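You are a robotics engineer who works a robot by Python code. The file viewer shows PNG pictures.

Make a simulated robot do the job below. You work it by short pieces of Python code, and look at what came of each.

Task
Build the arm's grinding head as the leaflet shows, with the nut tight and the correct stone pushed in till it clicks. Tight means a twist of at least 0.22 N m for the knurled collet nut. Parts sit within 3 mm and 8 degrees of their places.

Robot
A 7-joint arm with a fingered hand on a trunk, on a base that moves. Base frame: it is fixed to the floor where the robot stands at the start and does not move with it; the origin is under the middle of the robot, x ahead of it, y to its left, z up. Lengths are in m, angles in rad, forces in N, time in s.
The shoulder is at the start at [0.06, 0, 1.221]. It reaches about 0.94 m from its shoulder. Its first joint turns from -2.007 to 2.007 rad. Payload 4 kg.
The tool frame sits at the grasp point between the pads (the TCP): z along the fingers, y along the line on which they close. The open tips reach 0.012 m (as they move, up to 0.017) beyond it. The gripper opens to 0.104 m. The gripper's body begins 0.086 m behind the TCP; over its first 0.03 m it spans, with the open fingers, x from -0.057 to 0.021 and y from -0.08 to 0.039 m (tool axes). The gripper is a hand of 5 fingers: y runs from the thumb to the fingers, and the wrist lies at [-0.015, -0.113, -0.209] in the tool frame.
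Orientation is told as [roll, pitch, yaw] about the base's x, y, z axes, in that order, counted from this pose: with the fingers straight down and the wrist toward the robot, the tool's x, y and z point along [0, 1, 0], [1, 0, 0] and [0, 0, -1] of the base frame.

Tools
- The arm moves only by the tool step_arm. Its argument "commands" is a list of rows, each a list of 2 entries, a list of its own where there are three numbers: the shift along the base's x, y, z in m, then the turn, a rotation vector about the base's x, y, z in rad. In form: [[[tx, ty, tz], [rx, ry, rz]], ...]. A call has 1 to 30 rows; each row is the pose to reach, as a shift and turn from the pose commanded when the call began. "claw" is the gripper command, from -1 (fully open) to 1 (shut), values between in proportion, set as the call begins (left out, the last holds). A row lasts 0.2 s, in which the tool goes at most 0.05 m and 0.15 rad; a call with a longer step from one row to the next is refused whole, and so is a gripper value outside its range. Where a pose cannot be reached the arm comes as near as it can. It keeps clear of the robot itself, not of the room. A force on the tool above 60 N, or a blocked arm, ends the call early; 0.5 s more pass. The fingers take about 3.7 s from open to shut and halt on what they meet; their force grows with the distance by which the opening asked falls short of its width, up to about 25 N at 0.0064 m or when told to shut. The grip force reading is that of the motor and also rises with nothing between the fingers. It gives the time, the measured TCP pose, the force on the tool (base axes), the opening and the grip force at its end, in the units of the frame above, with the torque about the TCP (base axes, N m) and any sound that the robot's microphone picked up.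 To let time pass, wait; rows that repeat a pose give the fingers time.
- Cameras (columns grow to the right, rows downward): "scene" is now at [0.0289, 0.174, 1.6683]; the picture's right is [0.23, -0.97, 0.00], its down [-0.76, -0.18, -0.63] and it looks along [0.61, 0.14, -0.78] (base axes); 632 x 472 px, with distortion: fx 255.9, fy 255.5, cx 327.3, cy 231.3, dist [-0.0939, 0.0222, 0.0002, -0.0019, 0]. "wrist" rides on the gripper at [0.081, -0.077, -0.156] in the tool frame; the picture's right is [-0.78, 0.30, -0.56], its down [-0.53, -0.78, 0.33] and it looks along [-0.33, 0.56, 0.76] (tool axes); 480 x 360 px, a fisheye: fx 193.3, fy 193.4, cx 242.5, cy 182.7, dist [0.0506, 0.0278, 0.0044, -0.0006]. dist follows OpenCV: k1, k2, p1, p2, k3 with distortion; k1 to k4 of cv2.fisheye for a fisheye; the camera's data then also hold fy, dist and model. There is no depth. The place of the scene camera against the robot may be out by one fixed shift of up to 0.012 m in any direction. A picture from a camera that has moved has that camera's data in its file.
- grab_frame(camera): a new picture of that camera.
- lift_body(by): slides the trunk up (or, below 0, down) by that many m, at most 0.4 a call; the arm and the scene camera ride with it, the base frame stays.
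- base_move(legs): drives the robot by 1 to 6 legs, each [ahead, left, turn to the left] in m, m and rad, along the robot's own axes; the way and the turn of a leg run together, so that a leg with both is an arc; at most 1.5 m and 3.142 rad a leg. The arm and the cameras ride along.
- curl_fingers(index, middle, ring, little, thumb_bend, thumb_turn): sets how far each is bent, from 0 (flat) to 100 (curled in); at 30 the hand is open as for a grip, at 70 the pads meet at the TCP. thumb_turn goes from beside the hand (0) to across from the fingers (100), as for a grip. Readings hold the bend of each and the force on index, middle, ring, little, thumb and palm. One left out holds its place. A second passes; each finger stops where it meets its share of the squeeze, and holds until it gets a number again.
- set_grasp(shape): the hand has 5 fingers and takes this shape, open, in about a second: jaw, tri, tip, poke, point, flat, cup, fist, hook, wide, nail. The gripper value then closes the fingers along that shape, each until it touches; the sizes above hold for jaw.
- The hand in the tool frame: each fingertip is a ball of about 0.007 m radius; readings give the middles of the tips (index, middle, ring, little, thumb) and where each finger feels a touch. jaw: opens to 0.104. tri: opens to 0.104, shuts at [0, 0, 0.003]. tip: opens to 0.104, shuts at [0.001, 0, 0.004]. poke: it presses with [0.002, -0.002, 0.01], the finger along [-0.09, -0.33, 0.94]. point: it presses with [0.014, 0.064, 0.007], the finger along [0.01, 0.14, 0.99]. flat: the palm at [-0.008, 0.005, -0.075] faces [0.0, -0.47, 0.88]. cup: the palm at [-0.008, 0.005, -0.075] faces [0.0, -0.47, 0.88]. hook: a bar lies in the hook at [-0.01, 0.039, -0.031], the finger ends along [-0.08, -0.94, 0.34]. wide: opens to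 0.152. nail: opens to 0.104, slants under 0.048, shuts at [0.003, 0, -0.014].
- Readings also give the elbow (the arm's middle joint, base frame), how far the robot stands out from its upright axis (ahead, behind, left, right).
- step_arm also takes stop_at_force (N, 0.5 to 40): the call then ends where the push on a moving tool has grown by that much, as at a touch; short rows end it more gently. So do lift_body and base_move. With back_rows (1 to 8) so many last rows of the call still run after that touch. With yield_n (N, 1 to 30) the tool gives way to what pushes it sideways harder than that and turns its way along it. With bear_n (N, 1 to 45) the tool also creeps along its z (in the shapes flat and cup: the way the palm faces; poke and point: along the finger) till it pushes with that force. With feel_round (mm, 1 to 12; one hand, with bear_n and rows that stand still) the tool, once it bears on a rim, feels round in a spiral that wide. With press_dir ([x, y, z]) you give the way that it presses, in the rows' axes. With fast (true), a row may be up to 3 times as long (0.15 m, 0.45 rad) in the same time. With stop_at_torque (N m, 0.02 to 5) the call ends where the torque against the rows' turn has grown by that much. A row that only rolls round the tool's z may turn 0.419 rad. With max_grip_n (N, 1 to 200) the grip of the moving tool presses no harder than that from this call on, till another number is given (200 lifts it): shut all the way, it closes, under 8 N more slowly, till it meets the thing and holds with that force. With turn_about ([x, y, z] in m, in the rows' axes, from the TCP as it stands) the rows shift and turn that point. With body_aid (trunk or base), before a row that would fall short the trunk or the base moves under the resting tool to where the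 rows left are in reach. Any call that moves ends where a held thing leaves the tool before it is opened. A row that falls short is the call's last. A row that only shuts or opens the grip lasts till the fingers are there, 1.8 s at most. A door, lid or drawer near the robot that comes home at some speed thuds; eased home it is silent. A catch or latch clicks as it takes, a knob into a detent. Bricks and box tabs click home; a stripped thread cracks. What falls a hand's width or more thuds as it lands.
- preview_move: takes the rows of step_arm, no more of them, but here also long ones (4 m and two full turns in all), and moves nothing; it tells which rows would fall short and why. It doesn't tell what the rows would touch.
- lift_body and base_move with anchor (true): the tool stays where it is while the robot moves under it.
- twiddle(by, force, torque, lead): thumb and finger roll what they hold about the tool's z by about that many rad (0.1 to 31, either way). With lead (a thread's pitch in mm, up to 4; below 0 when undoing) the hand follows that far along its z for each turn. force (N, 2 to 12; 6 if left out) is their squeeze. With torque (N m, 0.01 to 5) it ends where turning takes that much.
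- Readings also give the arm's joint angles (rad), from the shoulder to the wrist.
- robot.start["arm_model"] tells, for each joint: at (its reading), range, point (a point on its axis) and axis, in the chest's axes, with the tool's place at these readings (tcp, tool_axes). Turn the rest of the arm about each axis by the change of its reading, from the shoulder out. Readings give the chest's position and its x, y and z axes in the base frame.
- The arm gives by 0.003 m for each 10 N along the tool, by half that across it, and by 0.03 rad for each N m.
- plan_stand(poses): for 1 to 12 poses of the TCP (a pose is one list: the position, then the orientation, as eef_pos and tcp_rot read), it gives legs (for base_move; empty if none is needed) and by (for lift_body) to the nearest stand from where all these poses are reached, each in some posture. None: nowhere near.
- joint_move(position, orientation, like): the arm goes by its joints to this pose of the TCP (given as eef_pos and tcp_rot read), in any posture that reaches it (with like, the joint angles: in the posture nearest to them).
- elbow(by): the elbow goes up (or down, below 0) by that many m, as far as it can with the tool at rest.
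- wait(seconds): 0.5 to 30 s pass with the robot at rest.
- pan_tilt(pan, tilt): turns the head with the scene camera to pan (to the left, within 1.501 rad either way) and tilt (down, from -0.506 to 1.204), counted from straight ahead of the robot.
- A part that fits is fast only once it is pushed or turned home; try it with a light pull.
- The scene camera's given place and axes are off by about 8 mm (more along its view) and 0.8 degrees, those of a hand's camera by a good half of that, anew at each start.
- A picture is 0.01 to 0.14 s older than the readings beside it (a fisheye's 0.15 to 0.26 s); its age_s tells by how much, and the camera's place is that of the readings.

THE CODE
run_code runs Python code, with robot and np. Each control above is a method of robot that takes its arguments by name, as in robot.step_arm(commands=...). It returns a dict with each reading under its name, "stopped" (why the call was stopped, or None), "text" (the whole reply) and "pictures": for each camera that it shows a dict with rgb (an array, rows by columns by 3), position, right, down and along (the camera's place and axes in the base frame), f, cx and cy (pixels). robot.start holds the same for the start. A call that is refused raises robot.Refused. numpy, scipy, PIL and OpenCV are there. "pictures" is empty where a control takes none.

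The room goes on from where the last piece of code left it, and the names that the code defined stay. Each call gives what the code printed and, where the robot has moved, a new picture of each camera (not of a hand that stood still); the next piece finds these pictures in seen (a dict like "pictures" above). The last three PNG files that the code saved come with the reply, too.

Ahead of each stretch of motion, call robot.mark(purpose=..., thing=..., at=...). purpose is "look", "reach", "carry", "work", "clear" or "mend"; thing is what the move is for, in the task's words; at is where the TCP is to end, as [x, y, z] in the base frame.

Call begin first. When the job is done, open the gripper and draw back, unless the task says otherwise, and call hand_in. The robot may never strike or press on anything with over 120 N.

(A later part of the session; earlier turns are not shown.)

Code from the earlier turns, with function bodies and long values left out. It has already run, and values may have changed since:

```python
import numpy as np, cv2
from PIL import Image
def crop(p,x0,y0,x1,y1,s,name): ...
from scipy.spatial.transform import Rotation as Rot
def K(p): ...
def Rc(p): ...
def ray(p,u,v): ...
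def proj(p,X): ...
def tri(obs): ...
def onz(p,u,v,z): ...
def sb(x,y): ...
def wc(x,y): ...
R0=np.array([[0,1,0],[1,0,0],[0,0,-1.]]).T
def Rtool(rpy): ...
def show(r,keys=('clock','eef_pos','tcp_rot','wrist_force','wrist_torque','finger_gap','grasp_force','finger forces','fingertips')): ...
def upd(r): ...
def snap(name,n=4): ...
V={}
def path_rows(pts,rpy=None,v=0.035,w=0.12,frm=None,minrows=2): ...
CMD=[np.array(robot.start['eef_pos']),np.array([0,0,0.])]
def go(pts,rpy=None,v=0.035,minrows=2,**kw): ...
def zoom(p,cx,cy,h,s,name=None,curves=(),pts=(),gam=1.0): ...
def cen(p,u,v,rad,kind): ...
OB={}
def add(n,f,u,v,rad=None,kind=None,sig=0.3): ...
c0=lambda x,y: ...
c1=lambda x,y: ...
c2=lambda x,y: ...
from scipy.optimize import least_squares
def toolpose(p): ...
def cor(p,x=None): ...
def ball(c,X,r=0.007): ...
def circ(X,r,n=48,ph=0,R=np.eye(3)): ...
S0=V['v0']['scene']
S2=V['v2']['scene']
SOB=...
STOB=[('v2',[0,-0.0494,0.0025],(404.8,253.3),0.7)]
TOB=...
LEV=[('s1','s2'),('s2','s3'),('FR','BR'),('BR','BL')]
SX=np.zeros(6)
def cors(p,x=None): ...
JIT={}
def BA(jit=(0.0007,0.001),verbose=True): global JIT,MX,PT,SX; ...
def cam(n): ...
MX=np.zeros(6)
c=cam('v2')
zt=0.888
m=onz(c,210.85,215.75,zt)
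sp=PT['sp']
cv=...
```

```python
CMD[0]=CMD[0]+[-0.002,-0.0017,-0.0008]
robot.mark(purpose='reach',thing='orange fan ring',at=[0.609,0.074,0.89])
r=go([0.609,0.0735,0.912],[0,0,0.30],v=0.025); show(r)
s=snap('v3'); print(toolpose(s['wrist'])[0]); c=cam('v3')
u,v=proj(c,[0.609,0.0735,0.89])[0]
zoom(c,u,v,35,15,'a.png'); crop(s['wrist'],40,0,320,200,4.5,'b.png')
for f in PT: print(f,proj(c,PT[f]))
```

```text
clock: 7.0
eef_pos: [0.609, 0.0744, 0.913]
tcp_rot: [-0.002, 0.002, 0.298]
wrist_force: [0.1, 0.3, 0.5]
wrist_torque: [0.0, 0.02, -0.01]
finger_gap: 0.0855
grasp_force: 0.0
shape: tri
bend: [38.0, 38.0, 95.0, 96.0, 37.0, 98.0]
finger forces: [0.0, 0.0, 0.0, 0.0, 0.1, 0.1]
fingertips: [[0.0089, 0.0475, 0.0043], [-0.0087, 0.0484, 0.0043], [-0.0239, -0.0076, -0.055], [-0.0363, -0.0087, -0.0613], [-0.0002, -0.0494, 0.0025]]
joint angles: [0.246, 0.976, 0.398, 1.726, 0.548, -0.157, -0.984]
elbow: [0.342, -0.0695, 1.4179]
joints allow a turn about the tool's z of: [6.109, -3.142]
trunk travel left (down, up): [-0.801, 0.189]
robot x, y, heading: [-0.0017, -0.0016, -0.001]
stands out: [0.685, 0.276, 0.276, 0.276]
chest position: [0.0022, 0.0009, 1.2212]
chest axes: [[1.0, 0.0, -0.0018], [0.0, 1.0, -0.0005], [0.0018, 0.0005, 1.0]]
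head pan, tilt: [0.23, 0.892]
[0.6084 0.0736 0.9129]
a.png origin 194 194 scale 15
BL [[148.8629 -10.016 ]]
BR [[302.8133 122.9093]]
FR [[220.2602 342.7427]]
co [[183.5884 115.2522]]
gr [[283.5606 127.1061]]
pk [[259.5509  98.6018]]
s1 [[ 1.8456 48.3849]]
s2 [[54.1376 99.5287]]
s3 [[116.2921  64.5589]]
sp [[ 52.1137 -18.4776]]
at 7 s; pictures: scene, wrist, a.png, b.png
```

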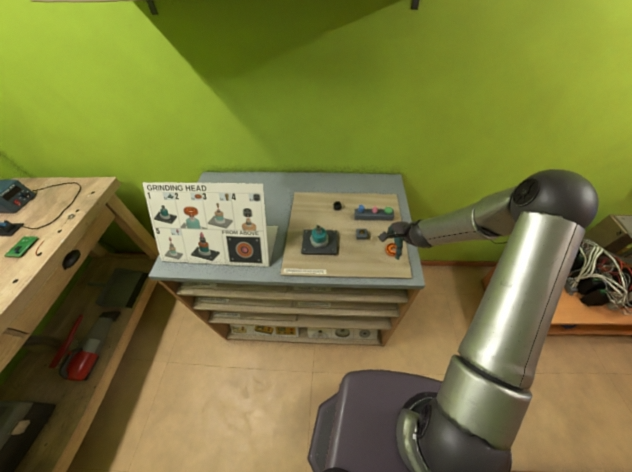

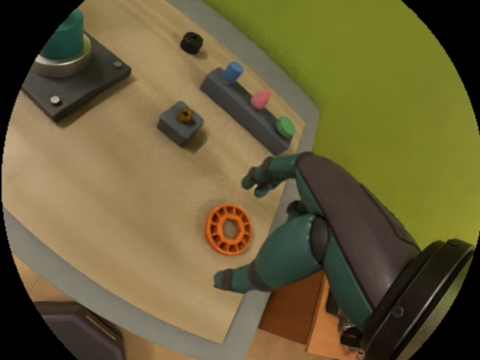

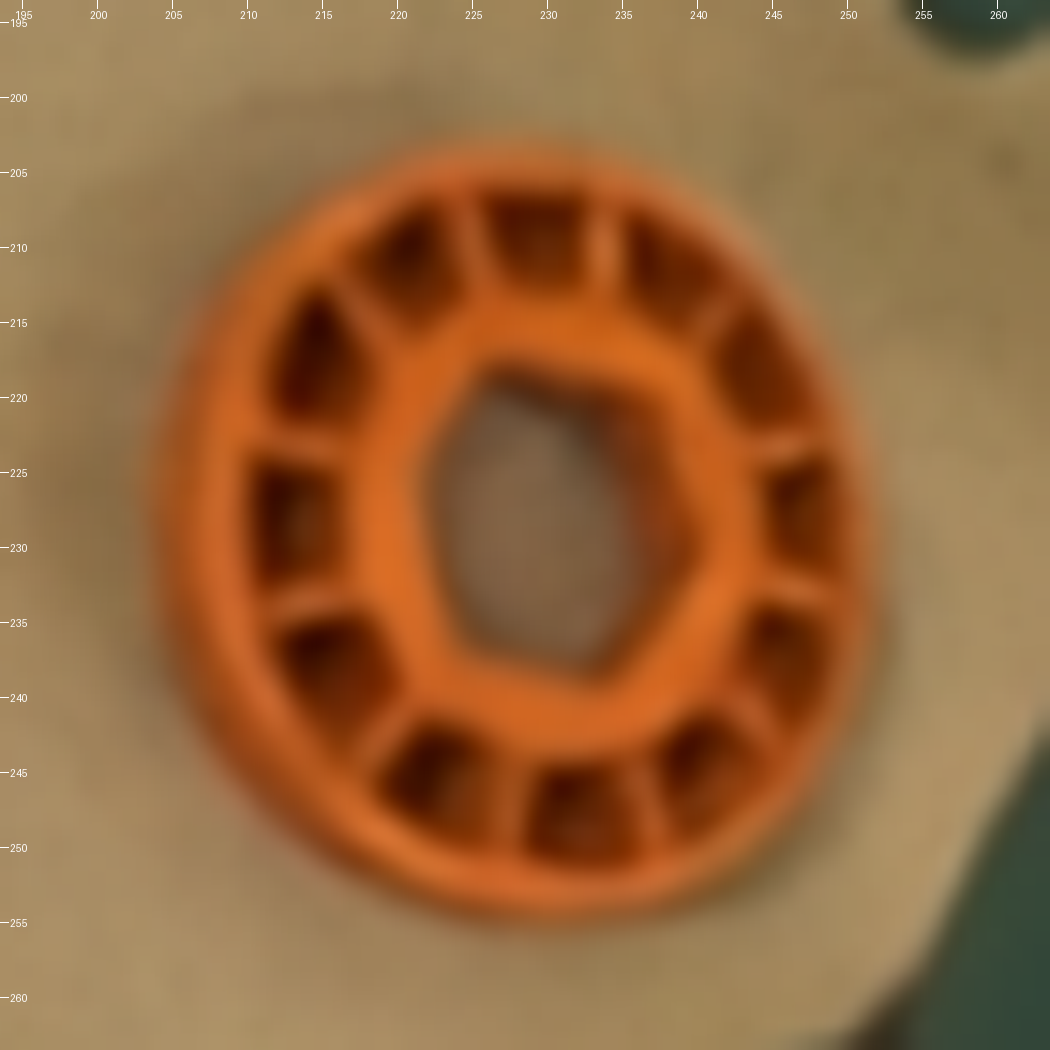

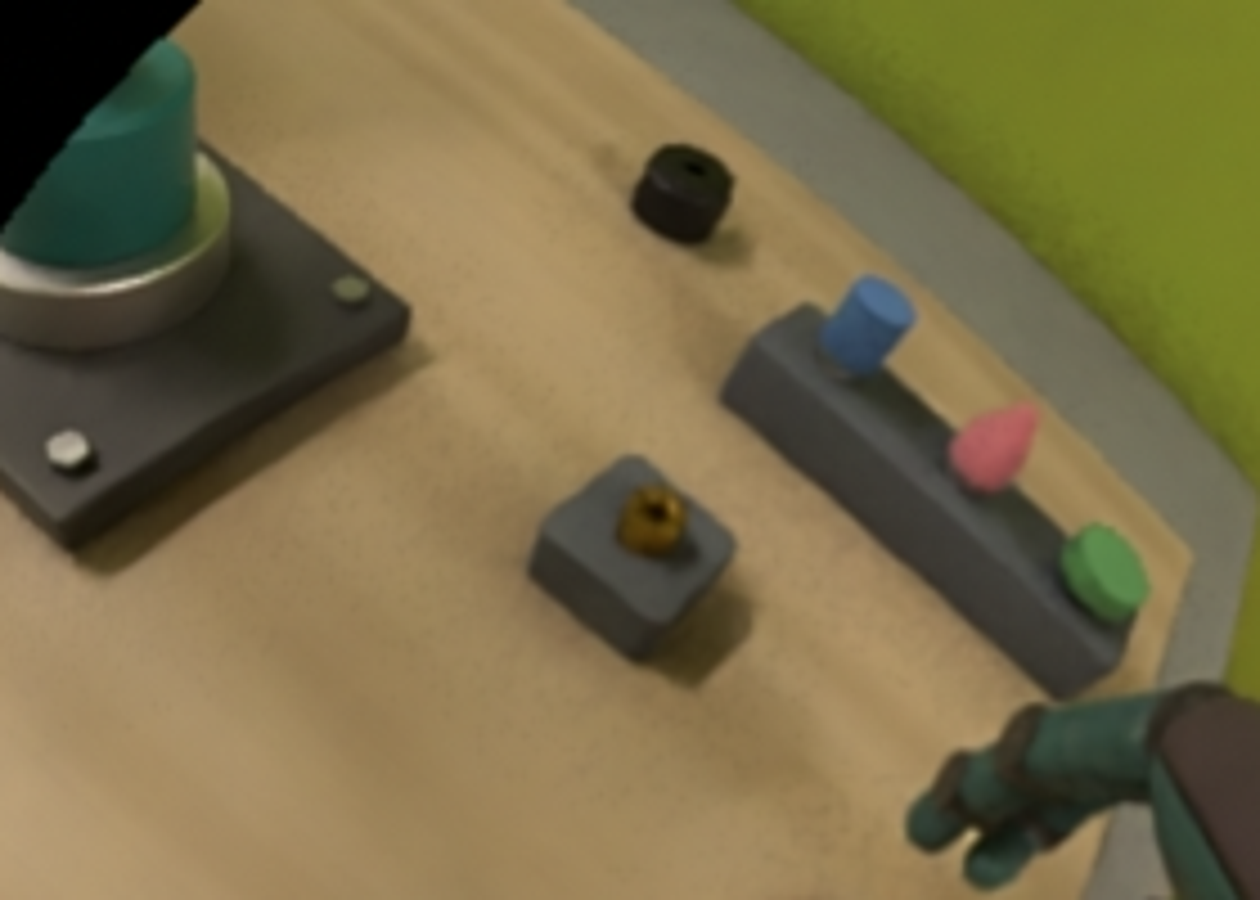

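```python
c3=lambda x,y:(40+x/4.5-.5,y/4.5-.5)
add('v3','s2',*c3(69,450),sig=.3); add('v3','s3',*c3(351,289),sig=.3); add('v3','co',*c3(653,521),9,'o',.5); add('v3','pk',*c3(995,448),14,'p',.5); add('v3','gr',*c3(1104,572),14,'g',.5); add('v3','BR',*c3(1194,555),sig=.8)
h3=[(225.6,217.2),(236.7,219.6),(240.7,229.7),(233.7,239.9),(224,237.2),(221.2,225.6)]
add('v3','hub',*np.mean(h3,0),sig=.3); add('v2','hub',210.85,215.75,sig=.3); SOB['hub']=((392.7,247.9),.4)
add('v3','nut',*c3(695,168),sig=.4); add('v2','nut',*c2(764,299),sig=.4); add('v1','nut',*c1(689,235),sig=.5)
add('v3','coh',*c3(657,511),sig=.4); add('v2','coh',*c2(705,635),sig=.4); add('v1','coh',*c1(627,510),sig=.5)
so=BA()
c=cam('v3'); z=PT['hub'][2]
H=np.array([onz(c,u,v,z) for u,v in h3]); m=H.mean(0)
print(m,np.linalg.norm(H-m,axis=1),np.degrees(np.arctan2(*(H-m)[:,[1,0]].T))%60)
cv=[(circ(m,0.012,6,np.radians(3)),'cyan'),(circ(m,0.0165),'cyan'),(circ(m-[0,0,0.002],0.027),'yellow'),(circ(m-[0,0,0.009],0.027),'white')]
zoom(c,229,229,35,15,'a.png',cv)
zoom(c,222,340,20,20,'b.png',pts=[(PT['FR'],'red')])
```

```text
v3 s2 (54.8, 99.5) (54.833333333333336, 99.5)
v3 s3 (117.5, 63.7) (117.5, 63.72222222222223)
v3 co (184.6, 115.3) (np.float64(184.99), np.float64(114.91))
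v3 pk (260.6, 99.1) (np.float64(261.09), np.float64(98.15))
v3 gr (284.8, 126.6) (np.float64(284.7), np.float64(126.85))
v3 BR (304.8, 122.8) (304.8333333333333, 122.83333333333333)
v3 hub (np.float64(230.3), np.float64(228.2)) (np.float64(230.3166666666667), np.float64(228.19999999999996))
v2 hub (210.8, 215.8) (210.85, 215.75)
v3 nut (193.9, 36.8) (193.94444444444446, 36.833333333333336)
v2 nut (192.3, 59.3) (192.3, 59.3)
v1 nut (177.3, 76.5) (177.3, 76.5)
v3 coh (185.5, 113.1) (185.5, 113.05555555555556)
v2 coh (180.5, 126.5) (180.5, 126.5)
v1 coh (164.9, 131.5) (164.9, 131.5)
cost 24.202791144539074 n 156 mount [ 0.0006  0.0088  0.0038 -0.001  -0.0011 -0.0036] [0.0014 0.0017 0.0022 0.0039 0.0028 0.0037] scene [ 0.0076  0.0031 -0.0115 -0.0017 -0.0074  0.0063]
BL [0.8356 0.5248 0.874 ] [0.0047 0.004  0.0036]
BR [0.9234 0.0772 0.8741] [0.0047 0.0022 0.0036]
FR [ 0.5124 -0.0032  0.874 ] [0.002  0.0015 0.0036]
co [0.6543 0.1965 0.9024] [0.0031 0.0016 0.004 ]
coh [0.6526 0.1962 0.9073] [0.0044 0.0023 0.0056]
gr [0.7741 0.1089 0.9152] [0.0033 0.0014 0.0033]
hub [0.6108 0.0727 0.8877] [0.0027 0.0015 0.0046]
nut [0.7774 0.3161 0.9016] [0.0055 0.0039 0.0045]
pk [0.7623 0.1626 0.9225] [0.0034 0.0015 0.0033]
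s1 [0.5357 0.389  0.8909] [0.0024 0.0022 0.003 ]
s2 [0.5551 0.2879 0.891 ] [0.0021 0.0016 0.003 ]
s3 [0.6376 0.304  0.8912] [0.0024 0.0018 0.003 ]
sp [0.5858 0.3467 0.9714] [0.0024 0.0021 0.0028]
v0 [-0.0004 -0.0001 -0.     -0.0002  0.0004 -0.0001]
v1 [ 0.0004  0.0001  0.0003  0.0003 -0.     -0.0003]
v2 [-0.0005  0.0003 -0.0009  0.0001  0.0002  0.0005]
v3 [ 0.0004 -0.0002  0.0004 -0.0002 -0.0005 -0.0001]
[0.6108 0.0727 0.8877] [0.0128 0.0129 0.013  0.013  0.0128 0.0113] [ 7.4898  1.4363  6.4571 57.1711  2.0901  0.6278]
a.png origin 194 194 scale 15
b.png origin 202 320 scale 20
at 7 s; pictures: a.png, b.png
```

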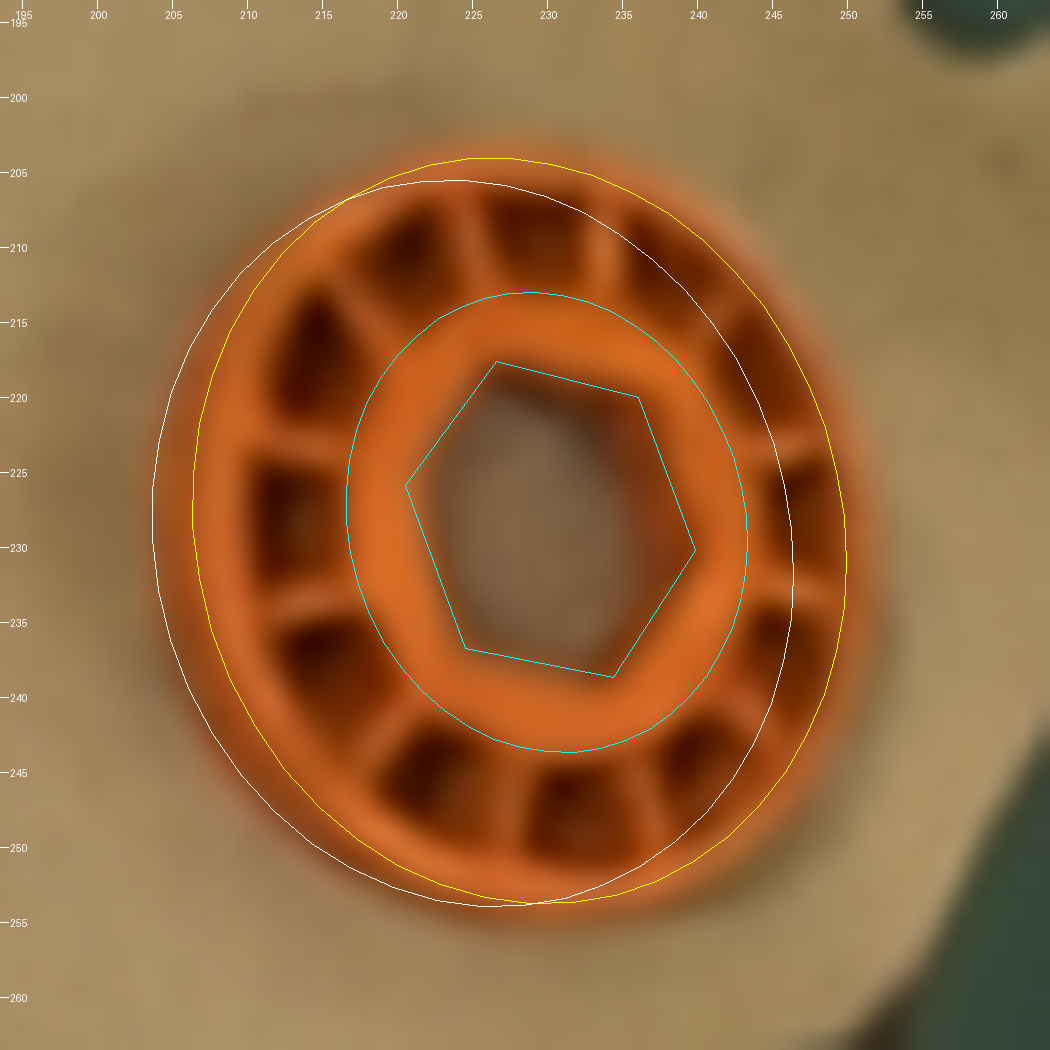

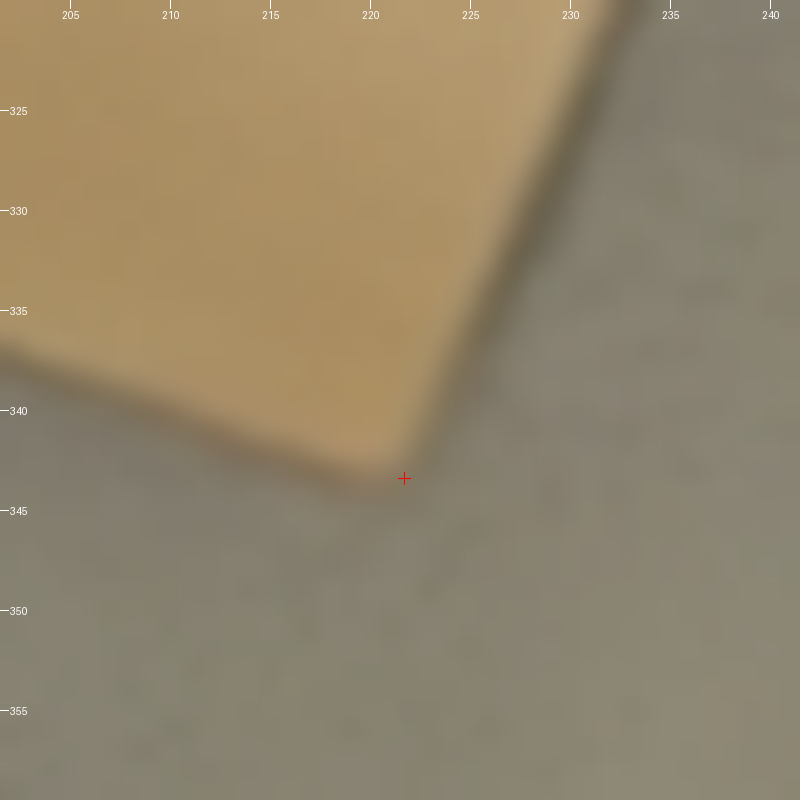

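```python
add('v3','FR',221.5,343.6,sig=.7)
def rows_to(P,rv=(0,0,0)): return [[[float(x) for x in np.array(p)-CMD[0]],[float(x) for x in rv]] for p in P]
xy=[0.6115,0.0727]
zs=[0.909,0.904,0.899,0.895,0.893]+list(np.arange(0.892,0.8785,-0.001))
r=upd(robot.step_arm(commands=rows_to([xy+[z] for z in zs]),claw=-0.35,stop_at_force=3,max_grip_n=10)); show(r)
s=snap('v4'); print(toolpose(s['wrist'])[0]); c=cam('v4')
zoom(c,240,235,50,10,'a.png')
```

```text
v3 FR (221.5, 343.6) (221.5, 343.6)
clock: 11.8
eef_pos: [0.6127, 0.0736, 0.8825]
tcp_rot: [-0.002, -0.003, 0.297]
wrist_force: [-0.8, -0.6, 1.1]
wrist_torque: [-0.01, -0.06, -0.01]
finger_gap: 0.0694
grasp_force: 0.1
shape: tri
bend: [43.0, 43.0, 95.0, 96.0, 44.0, 99.0]
finger forces: [0.0, 1.8, 0.0, 0.0, 0.0, 0.0]
fingertips: [[0.0091, 0.0415, 0.0047], [-0.008, 0.0431, 0.0042], [-0.0239, -0.0076, -0.055], [-0.0372, -0.0076, -0.0622], [0.0002, -0.0431, 0.0027]]
touch: [-, [-0.0116, 0.0418, 0.0123], -, -, -]
joint angles: [0.286, 1.075, 0.449, 1.688, 0.539, -0.213, -1.045]
elbow: [0.355, -0.0855, 1.3853]
joints allow a turn about the tool's z of: [6.109, -2.967]
trunk travel left (down, up): [-0.801, 0.189]
robot x, y, heading: [-0.0017, -0.0016, -0.001]
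stands out: [0.686, 0.276, 0.276, 0.276]
chest position: [0.002, 0.0007, 1.221]
chest axes: [[1.0, 0.0, -0.0017], [0.0, 1.0, -0.0004], [0.0017, 0.0004, 1.0]]
head pan, tilt: [0.23, 0.892]
stopped in row 19: the force on the tool changed by as much as was asked; the commanded pose now lies on the row's line, as far along as the tool got
[0.6113 0.0727 0.8825]
a.png origin 190 185 scale 10
at 12 s; pictures: scene, wrist, a.png
```

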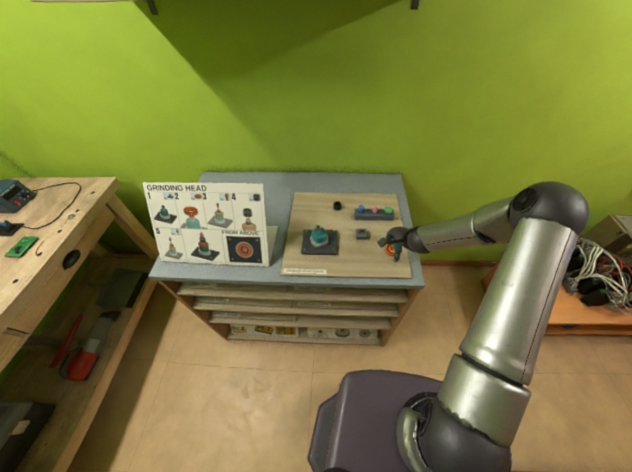

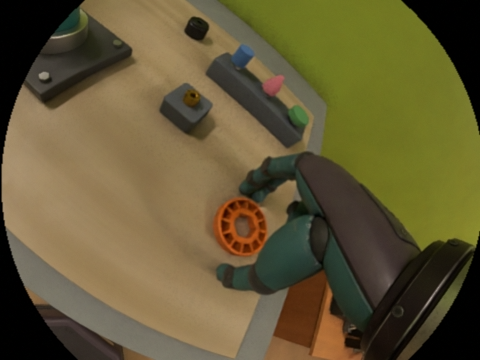

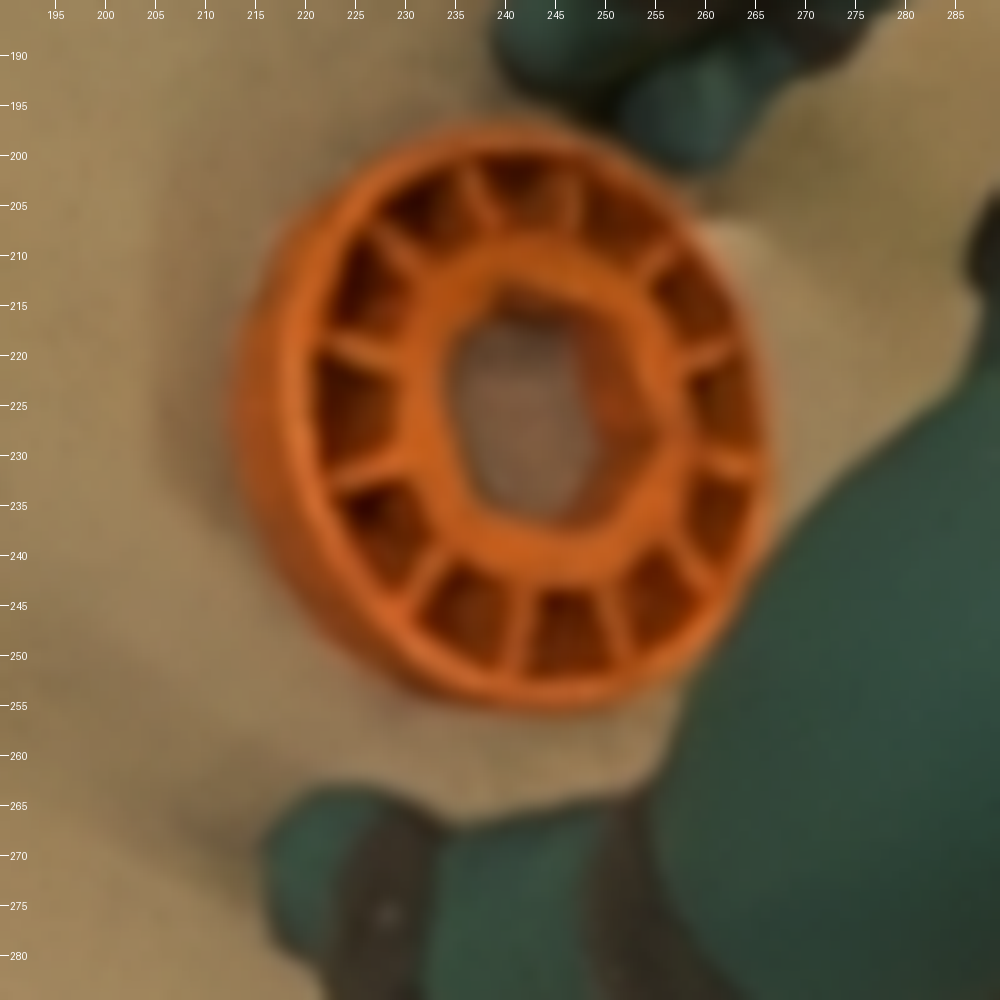

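```python
import inspect
ZC=[('FR',0.8702,0.0007)]
def BA(jit=(0.0007,0.001),verbose=True):
    global MX,PT,SX,JIT
    fs=sorted({f for f in {k[1] for k in OB} if sum(k[1]==f for k in OB)>1}); vs=sorted({k[0] for k in OB})
    X0=[tri([(cor(V[n]['wrist']),*OB[(n,g)][0]) for n,g in OB if g==f])[0] for f in fs]; nf=len(fs)
    def res(x):
        X=x[12:12+3*nf].reshape(-1,3); J=x[12+3*nf:].reshape(-1,6); o=[]
        for i,n in enumerate(vs):
            c=cor(V[n]['wrist'],x[:6]+J[i]); ks=[f for f in fs if (n,f) in OB]
            if not ks: continue
            o+=list(((proj(c,X[[fs.index(f) for f in ks]])-np.array([OB[(n,f)][0] for f in ks]))/np.array([[OB[(n,f)][1]] for f in ks])).ravel())
        for n,tp,q,s in TOB:
            c=cor(V[n]['wrist'],x[:6]); o+=list((proj(c,c['t']+c['Rt']@np.array(tp))[0]-q)/s)
        cs=cors(S0,x[6:12]); ks=[f for f in fs if f in SOB]
        o+=list(((proj(cs,X[[fs.index(f) for f in ks]])-np.array([SOB[f][0] for f in ks]))/np.array([[SOB[f][1]] for f in ks])).ravel())
        for n,tp,q,s in STOB:
            t,Rt=toolpose(V[n]['wrist']); o+=list((proj(cors(V[n]['scene'],x[6:12]),t+Rt@np.array(tp))[0]-q)/s)
        for a,b in LEV: o.append((X[fs.index(a),2]-X[fs.index(b),2])/0.0004)
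        for a,z,s in ZC: o.append((X[fs.index(a),2]-z)/s)
        return np.r_[o,x[:3]/0.005,x[3:6]/0.006,x[6:9]/0.010,x[9:12]/0.01,(J[:,:3]/jit[0]).ravel(),(J[:,3:]/jit[1]).ravel()]
    so=least_squares(res,np.r_[MX,SX,np.ravel(X0),np.zeros(6*len(vs))],x_scale=0.001,loss='soft_l1',f_scale=2,max_nfev=25)
    sd=np.sqrt(np.diag(np.linalg.inv(so.jac.T@so.jac)))
    MX=so.x[:6].copy(); SX=so.x[6:12].copy(); PT={f:so.x[12+3*i:15+3*i] for i,f in enumerate(fs)}; JIT=dict(zip(vs,so.x[12+3*nf:].reshape(-1,6)))
    print('cost',so.cost,'n',len(so.fun),'mount',MX,sd[:6],'scene',SX)
    if verbose:
        for i,f in enumerate(fs): print(f,PT[f],sd[12+3*i:15+3*i])
        for n in vs: print(n,JIT[n])
    return so
add('v4','hub',244.2,225.3,sig=.4)
for f,rad,k in [('gr',14,'g'),('pk',15,'p'),('co',10,'o')]: add('v4',f,*proj(c,PT[f])[0],rad,k,.5)
so=BA()
c=cam('v4'); m=PT['hub']
cv=[(circ(m,0.0127,6,np.radians(3)),'cyan'),(circ(m,0.0175),'cyan'),(circ(m,0.029),'yellow'),(circ([m[0],m[1],0.8702],0.029),'white')]
zoom(c,240,228,36,14,'a.png',cv)
```

```text
v4 hub (244.2, 225.3) (244.2, 225.3)
v4 gr (np.float64(298.0), np.float64(116.6)) (np.float64(298.06), np.float64(115.85))
v4 pk (np.float64(273.3), np.float64(85.0)) (np.float64(273.13), np.float64(84.59))
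v4 co (np.float64(192.3), np.float64(97.3)) (np.float64(192.06), np.float64(96.57))
cost 21.805316794824595 n 173 mount [-0.0011  0.0108  0.0071 -0.0009 -0.002  -0.0025] [0.0012 0.0012 0.0016 0.0037 0.0026 0.0036] scene [ 0.01    0.0027 -0.0146 -0.0018 -0.0071  0.0069]
BL [0.8388 0.5248 0.8703] [0.0034 0.0034 0.0009]
BR [0.9261 0.0763 0.8703] [0.0032 0.0021 0.0008]
FR [ 0.5145 -0.004   0.8703] [0.0014 0.0011 0.0007]
co [0.6563 0.1957 0.8997] [0.0024 0.0014 0.0027]
coh [0.6546 0.1953 0.9044] [0.0041 0.0022 0.0051]
gr [0.7761 0.1082 0.9121] [0.0025 0.0013 0.0021]
hub [0.6123 0.0723 0.8856] [0.002  0.0013 0.0032]
nut [0.7794 0.315  0.8986] [0.0052 0.0038 0.0039]
pk [0.7649 0.1619 0.919 ] [0.0026 0.0013 0.0021]
s1 [0.538  0.3885 0.8878] [0.0019 0.0021 0.0021]
s2 [0.5574 0.2872 0.8879] [0.0016 0.0016 0.0021]
s3 [0.6399 0.3033 0.888 ] [0.0018 0.0018 0.0021]
sp [0.5882 0.3461 0.9682] [0.0019 0.0021 0.002 ]
v0 [-0.0002 -0.     -0.0001 -0.0001  0.0003 -0.    ]
v1 [ 0.0003  0.0001  0.0003  0.0002  0.     -0.0003]
v2 [-0.0005  0.0003 -0.001   0.0001  0.0002  0.0005]
v3 [ 0.0005 -0.0003  0.0002 -0.0001 -0.0005 -0.0002]
v4 [-0.0002  0.0001  0.0003 -0.0002 -0.      0.0001]
a.png origin 204 192 scale 14
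at 12 s; pictures: a.png
```

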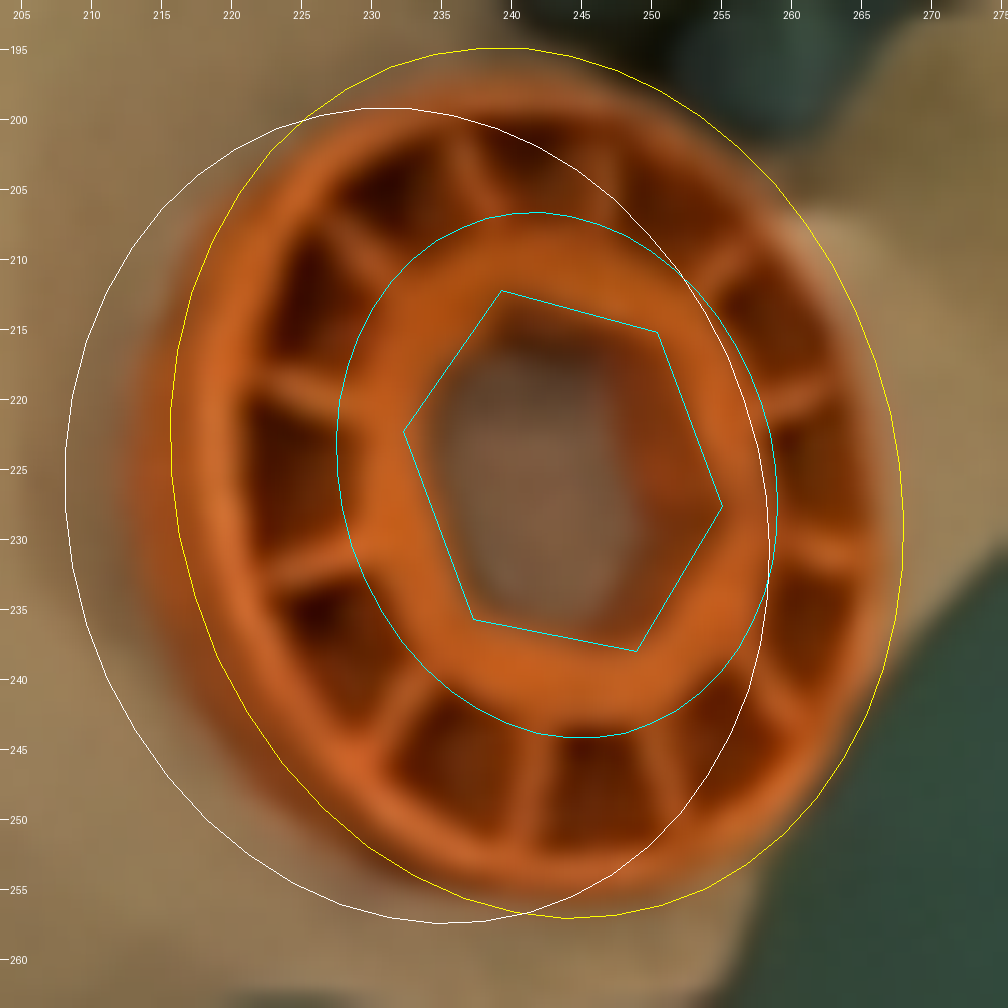

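```python
CMD[0]=np.array([0.6115,0.0727,0.8822])
r=go([0.6128,0.0722,0.8832],claw=1,max_grip_n=8,minrows=5); show(r)
s=snap('v5'); print(toolpose(s['wrist'])[0]); c=cam('v5')
zoom(c,240,230,50,10,'a.png')
```

```text
clock: 14.5
eef_pos: [0.6136, 0.0736, 0.8821]
tcp_rot: [-0.002, -0.001, 0.299]
wrist_force: [0.7, 0.0, 0.3]
wrist_torque: [0.01, -0.01, -0.02]
finger_gap: 0.0488
grasp_force: 7.8
shape: tri
bend: [51.0, 50.0, 100.0, 100.0, 51.0, 100.0]
finger forces: [3.9, 4.0, 0.1, 0.0, 7.7, 0.0]
fingertips: [[0.0096, 0.0311, 0.0036], [-0.0079, 0.0328, 0.0041], [-0.0253, -0.0058, -0.064], [-0.0373, -0.005, -0.0703], [-0.0001, -0.0323, 0.0035]]
touch: [[0.0052, 0.0274, 0.0044], [-0.0083, 0.0281, 0.0043], -, -, [-0.0006, -0.0261, 0.0034]]
joint angles: [0.281, 1.073, 0.443, 1.684, 0.543, -0.206, -1.045]
elbow: [0.353, -0.0846, 1.3885]
joints allow a turn about the tool's z of: [6.109, -2.967]
trunk travel left (down, up): [-0.801, 0.189]
robot x, y, heading: [-0.0017, -0.0016, -0.001]
stands out: [0.683, 0.276, 0.276, 0.276]
chest position: [0.0024, 0.0008, 1.221]
chest axes: [[1.0, 0.0, -0.0019], [0.0, 1.0, -0.0005], [0.0019, 0.0005, 1.0]]
head pan, tilt: [0.23, 0.892]
[0.6132 0.073  0.8826]
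a.png origin 190 180 scale 10
at 15 s; pictures: scene, wrist, a.png
```

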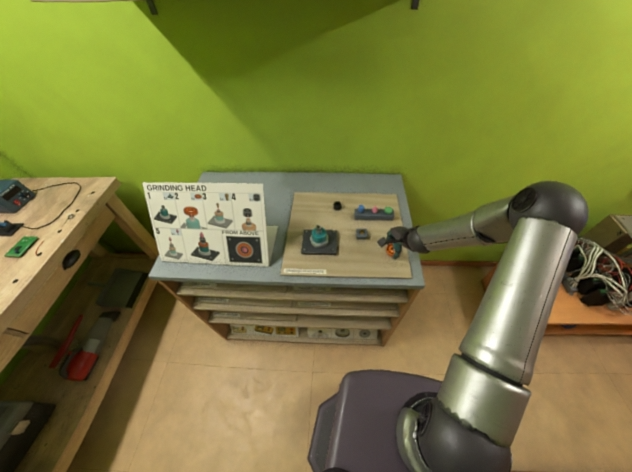

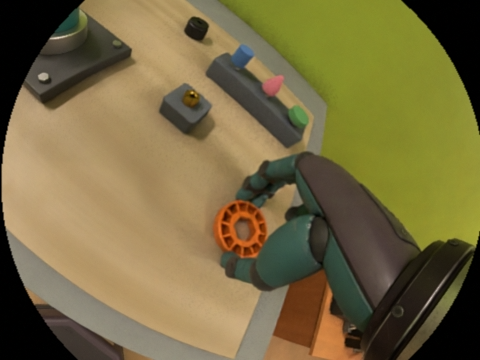

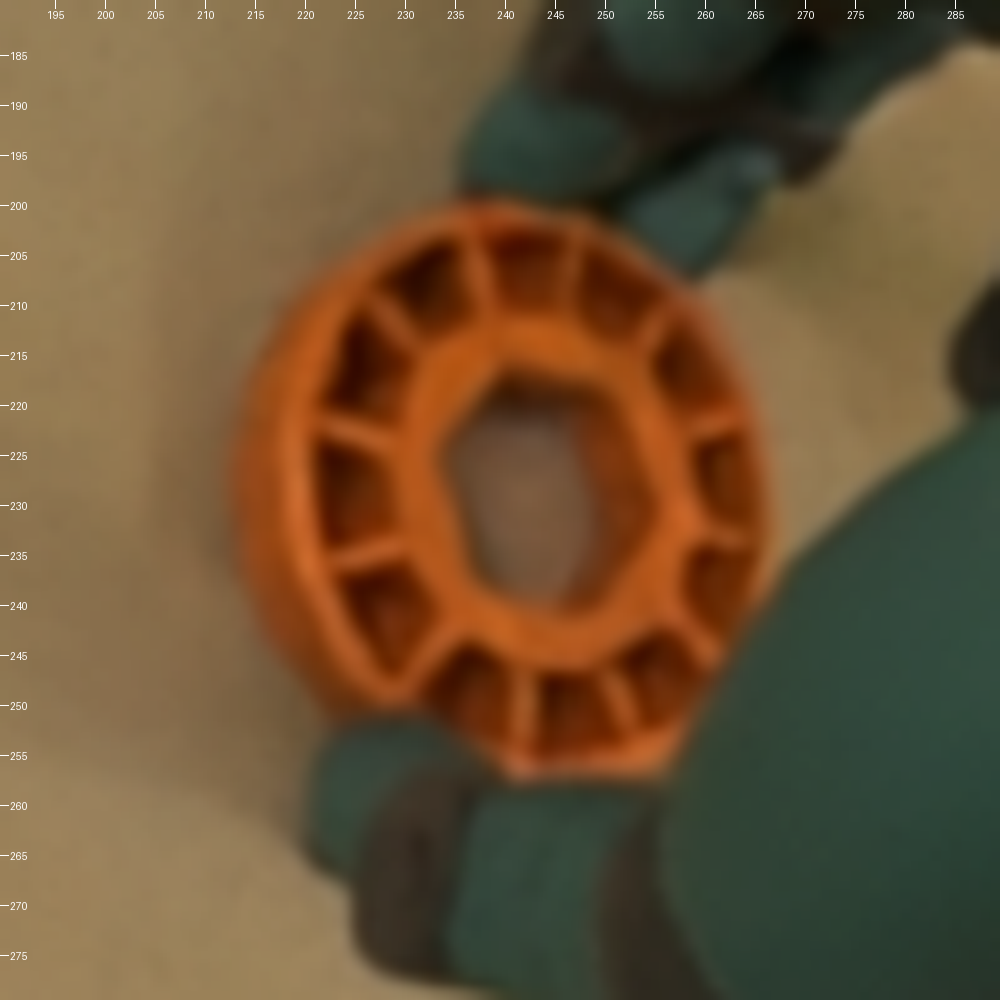

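```python
robot.mark(purpose='carry',thing='orange fan ring',at=[0.588,0.346,0.947])
r=go([[0.6128,0.0722,0.97],[0.600,0.215,1.025]],[0,0,0.45],v=0.03); print(r['finger forces'],r['stopped'])
s=snap('v6'); print(toolpose(s['wrist'])[0])
r=go([0.588,0.346,1.03],[0,0,0.56],v=0.03); show(r)
s=snap('v7'); print(toolpose(s['wrist'])[0])
c=cam('v7'); u,v=proj(c,PT['sp'])[0]; zoom(c,u,v,36,15,'a.png',pts=[(PT['sp'],'red')],gam=0.8)
c=cam('v6'); u,v=proj(c,PT['sp']-[0,0,0.02])[0]; zoom(c,u,v,30,18,'b.png',pts=[(PT['sp'],'red')],gam=0.8)
crop(V['v6']['wrist'],0,0,480,360,2.5,'c.png')
```

```text
[0.1, 0.0, 0.0, 0.0, 0.0, 0.1] stopped in row 9: the held thing left the tool; the commanded pose is now the measured one
[0.6034 0.1766 1.0082]
clock: 20.6
eef_pos: [0.5876, 0.3441, 1.0294]
tcp_rot: [-0.001, 0.004, 0.676]
wrist_force: [-0.6, -0.1, -0.1]
wrist_torque: [-0.03, 0.02, -0.03]
finger_gap: 0.0
grasp_force: 3.3
shape: tri
bend: [70.0, 71.0, 99.0, 99.0, 70.0, 100.0]
finger forces: [0.1, 0.0, 0.0, 0.0, 0.0, 0.0]
fingertips: [[0.0087, 0.0028, 0.0039], [-0.0099, 0.0036, 0.003], [-0.0252, -0.0061, -0.0611], [-0.036, -0.0069, -0.0656], [0.0008, -0.0053, 0.0027]]
joint angles: [-0.602, 0.796, -0.108, 1.475, 0.593, 0.274, -0.653]
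elbow: [0.267, 0.1431, 1.4657]
joints allow a turn about the tool's z of: [2.269, -1.92]
trunk travel left (down, up): [-0.801, 0.189]
robot x, y, heading: [-0.0017, -0.0016, -0.001]
stands out: [0.645, 0.276, 0.387, 0.276]
chest position: [0.0024, 0.0026, 1.2216]
chest axes: [[1.0, 0.0, -0.0016], [0.0, 1.0, -0.0017], [0.0016, 0.0017, 1.0]]
head pan, tilt: [0.23, 0.892]
[0.5864 0.3453 1.0304]
a.png origin 178 197 scale 15
b.png origin 92 94 scale 18
at 22 s; pictures: scene, wrist, a.png, b.png, c.png
```

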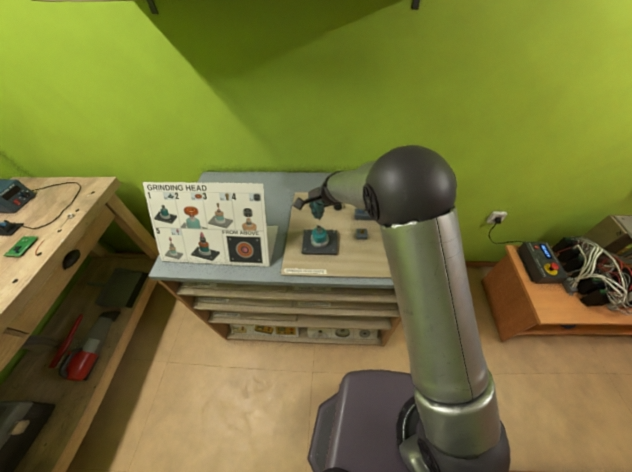

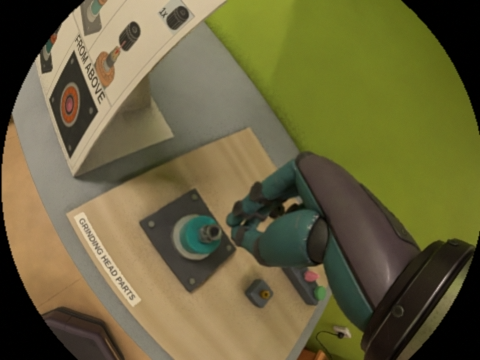

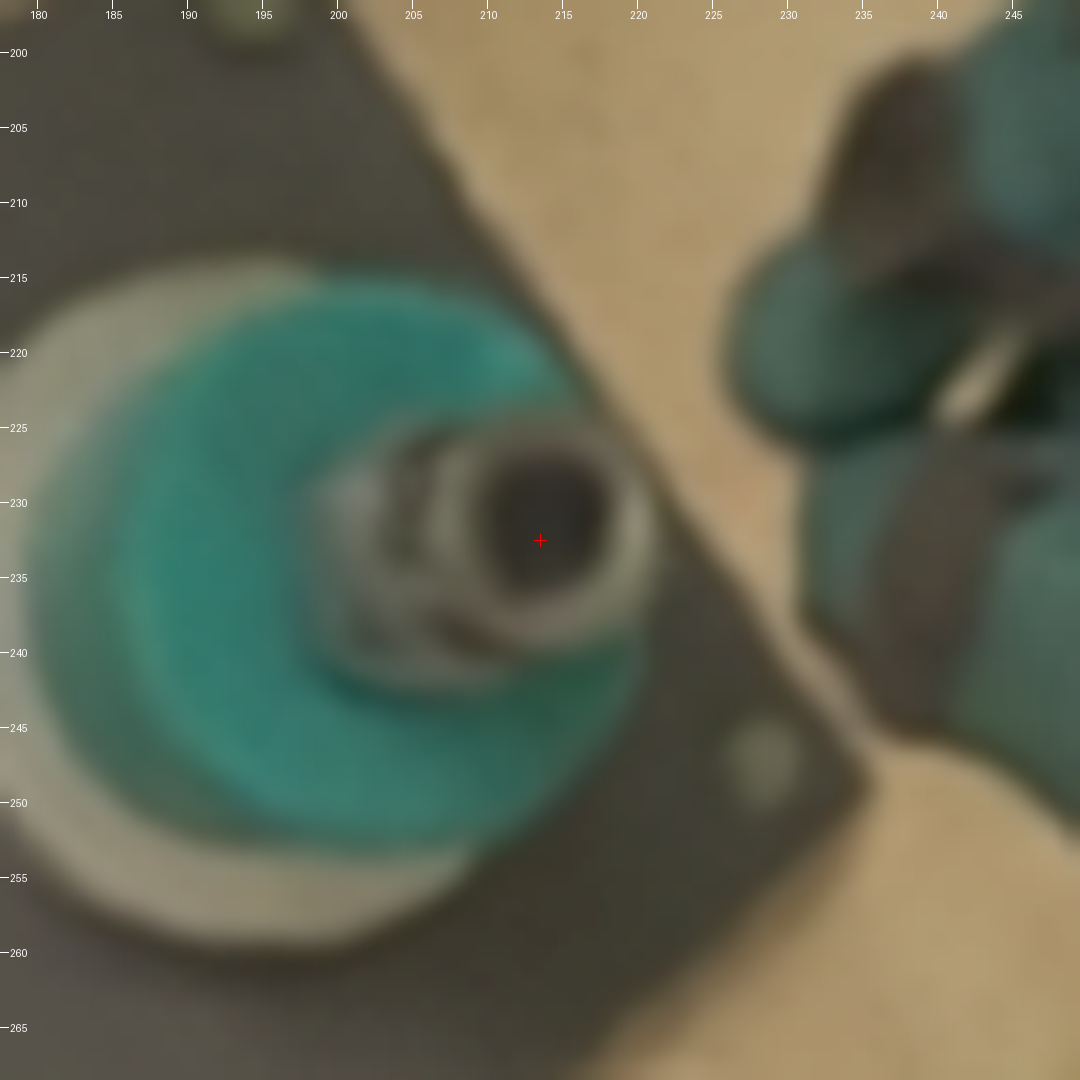

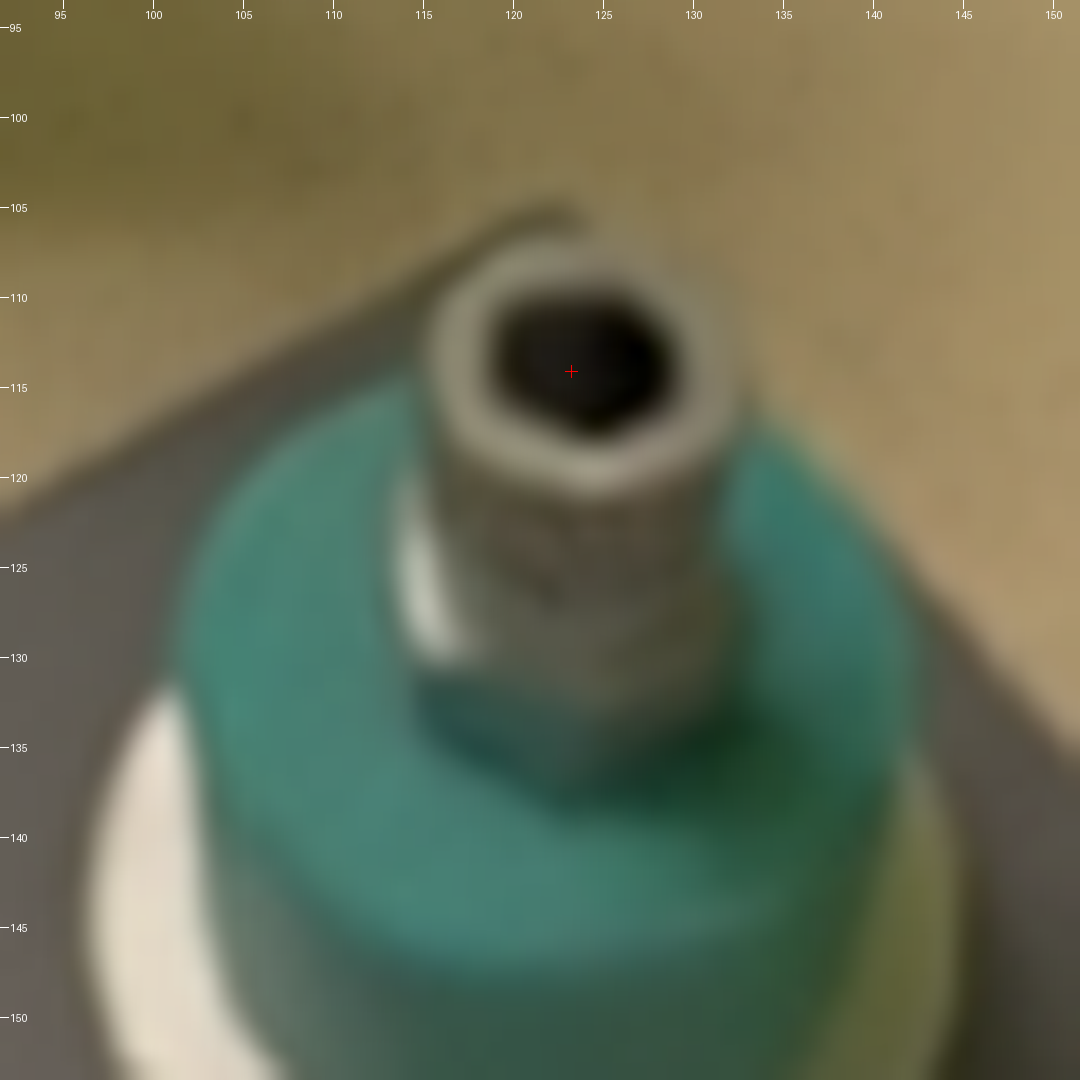

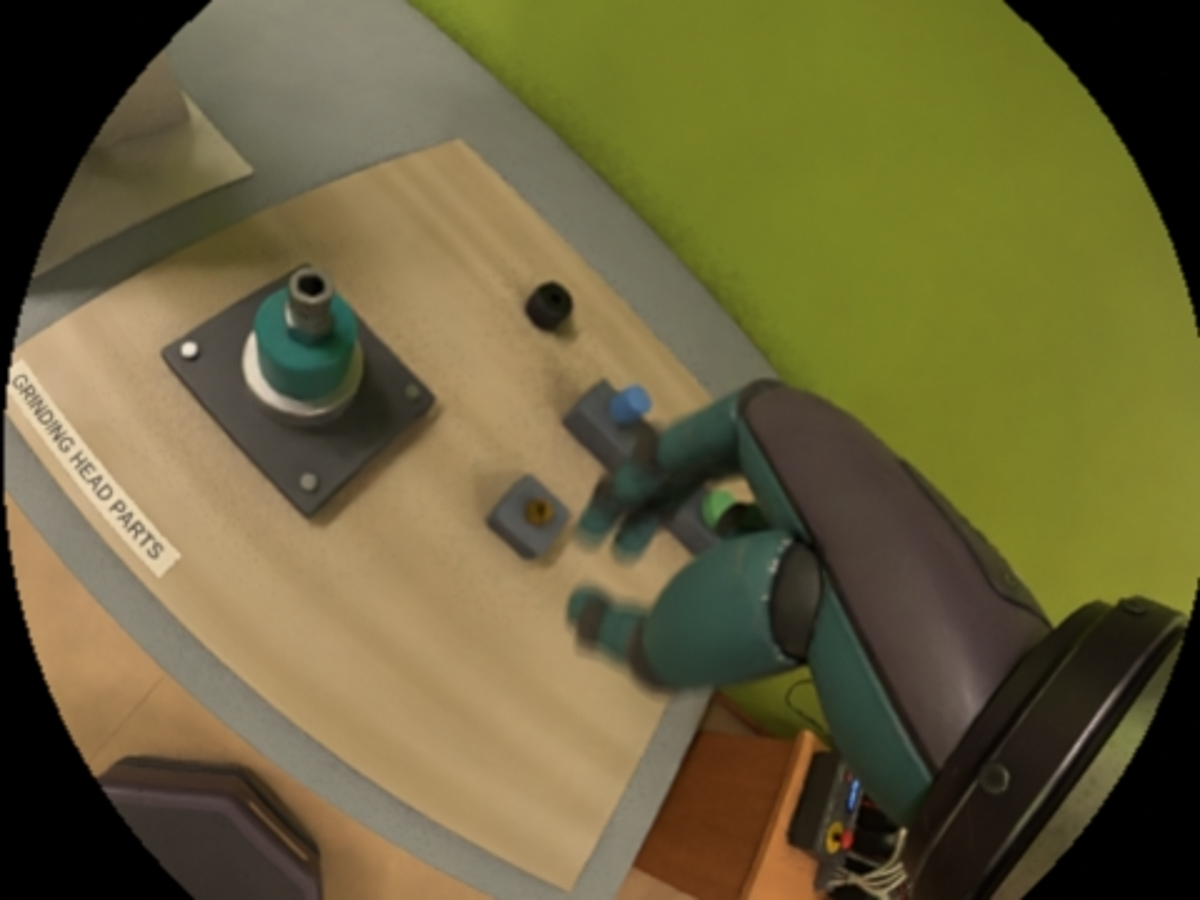

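```python
print(V['v6']['r']['text'])
crop(V['v6']['scene'],0,0,632,472,2,'a.png'); crop(V['v6']['scene'],270,170,450,300,6,'b.png')
im=Image.fromarray(V['v7']['wrist']['rgb']).crop((20,0,230,190)).resize((210*6,190*6),Image.LANCZOS).rotate(65,Image.BICUBIC,expand=True); im.save('c.png')
```

```text
clock: 16.6
eef_pos: [0.6041, 0.1784, 1.0077]
tcp_rot: [-0.003, 0.002, 0.419]
wrist_force: [0.1, -0.3, -0.2]
wrist_torque: [0.02, 0.02, -0.02]
finger_gap: 0.0251
grasp_force: 0.0
shape: tri
bend: [60.0, 59.0, 96.0, 96.0, 61.0, 100.0]
finger forces: [0.1, 0.0, 0.0, 0.0, 0.0, 0.1]
fingertips: [[0.0081, 0.0201, 0.0041], [-0.0086, 0.021, 0.0044], [-0.0249, -0.008, -0.0557], [-0.0365, -0.0085, -0.0621], [0.0006, -0.0201, 0.0027]]
joint angles: [-0.209, 0.723, 0.065, 1.709, 0.688, 0.096, -0.841]
elbow: [0.2877, 0.0481, 1.4835]
joints allow a turn about the tool's z of: [2.967, -2.967]
trunk travel left (down, up): [-0.801, 0.189]
robot x, y, heading: [-0.0017, -0.0016, -0.001]
stands out: [0.665, 0.276, 0.276, 0.276]
chest position: [0.0024, 0.0023, 1.2216]
chest axes: [[1.0, 0.0, -0.0016], [0.0, 1.0, -0.0014], [0.0016, 0.0014, 1.0]]
head pan, tilt: [0.23, 0.892]
stopped in row 9: the held thing left the tool; the commanded pose is now the measured one
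at 22 s; pictures: a.png, b.png, c.png
```

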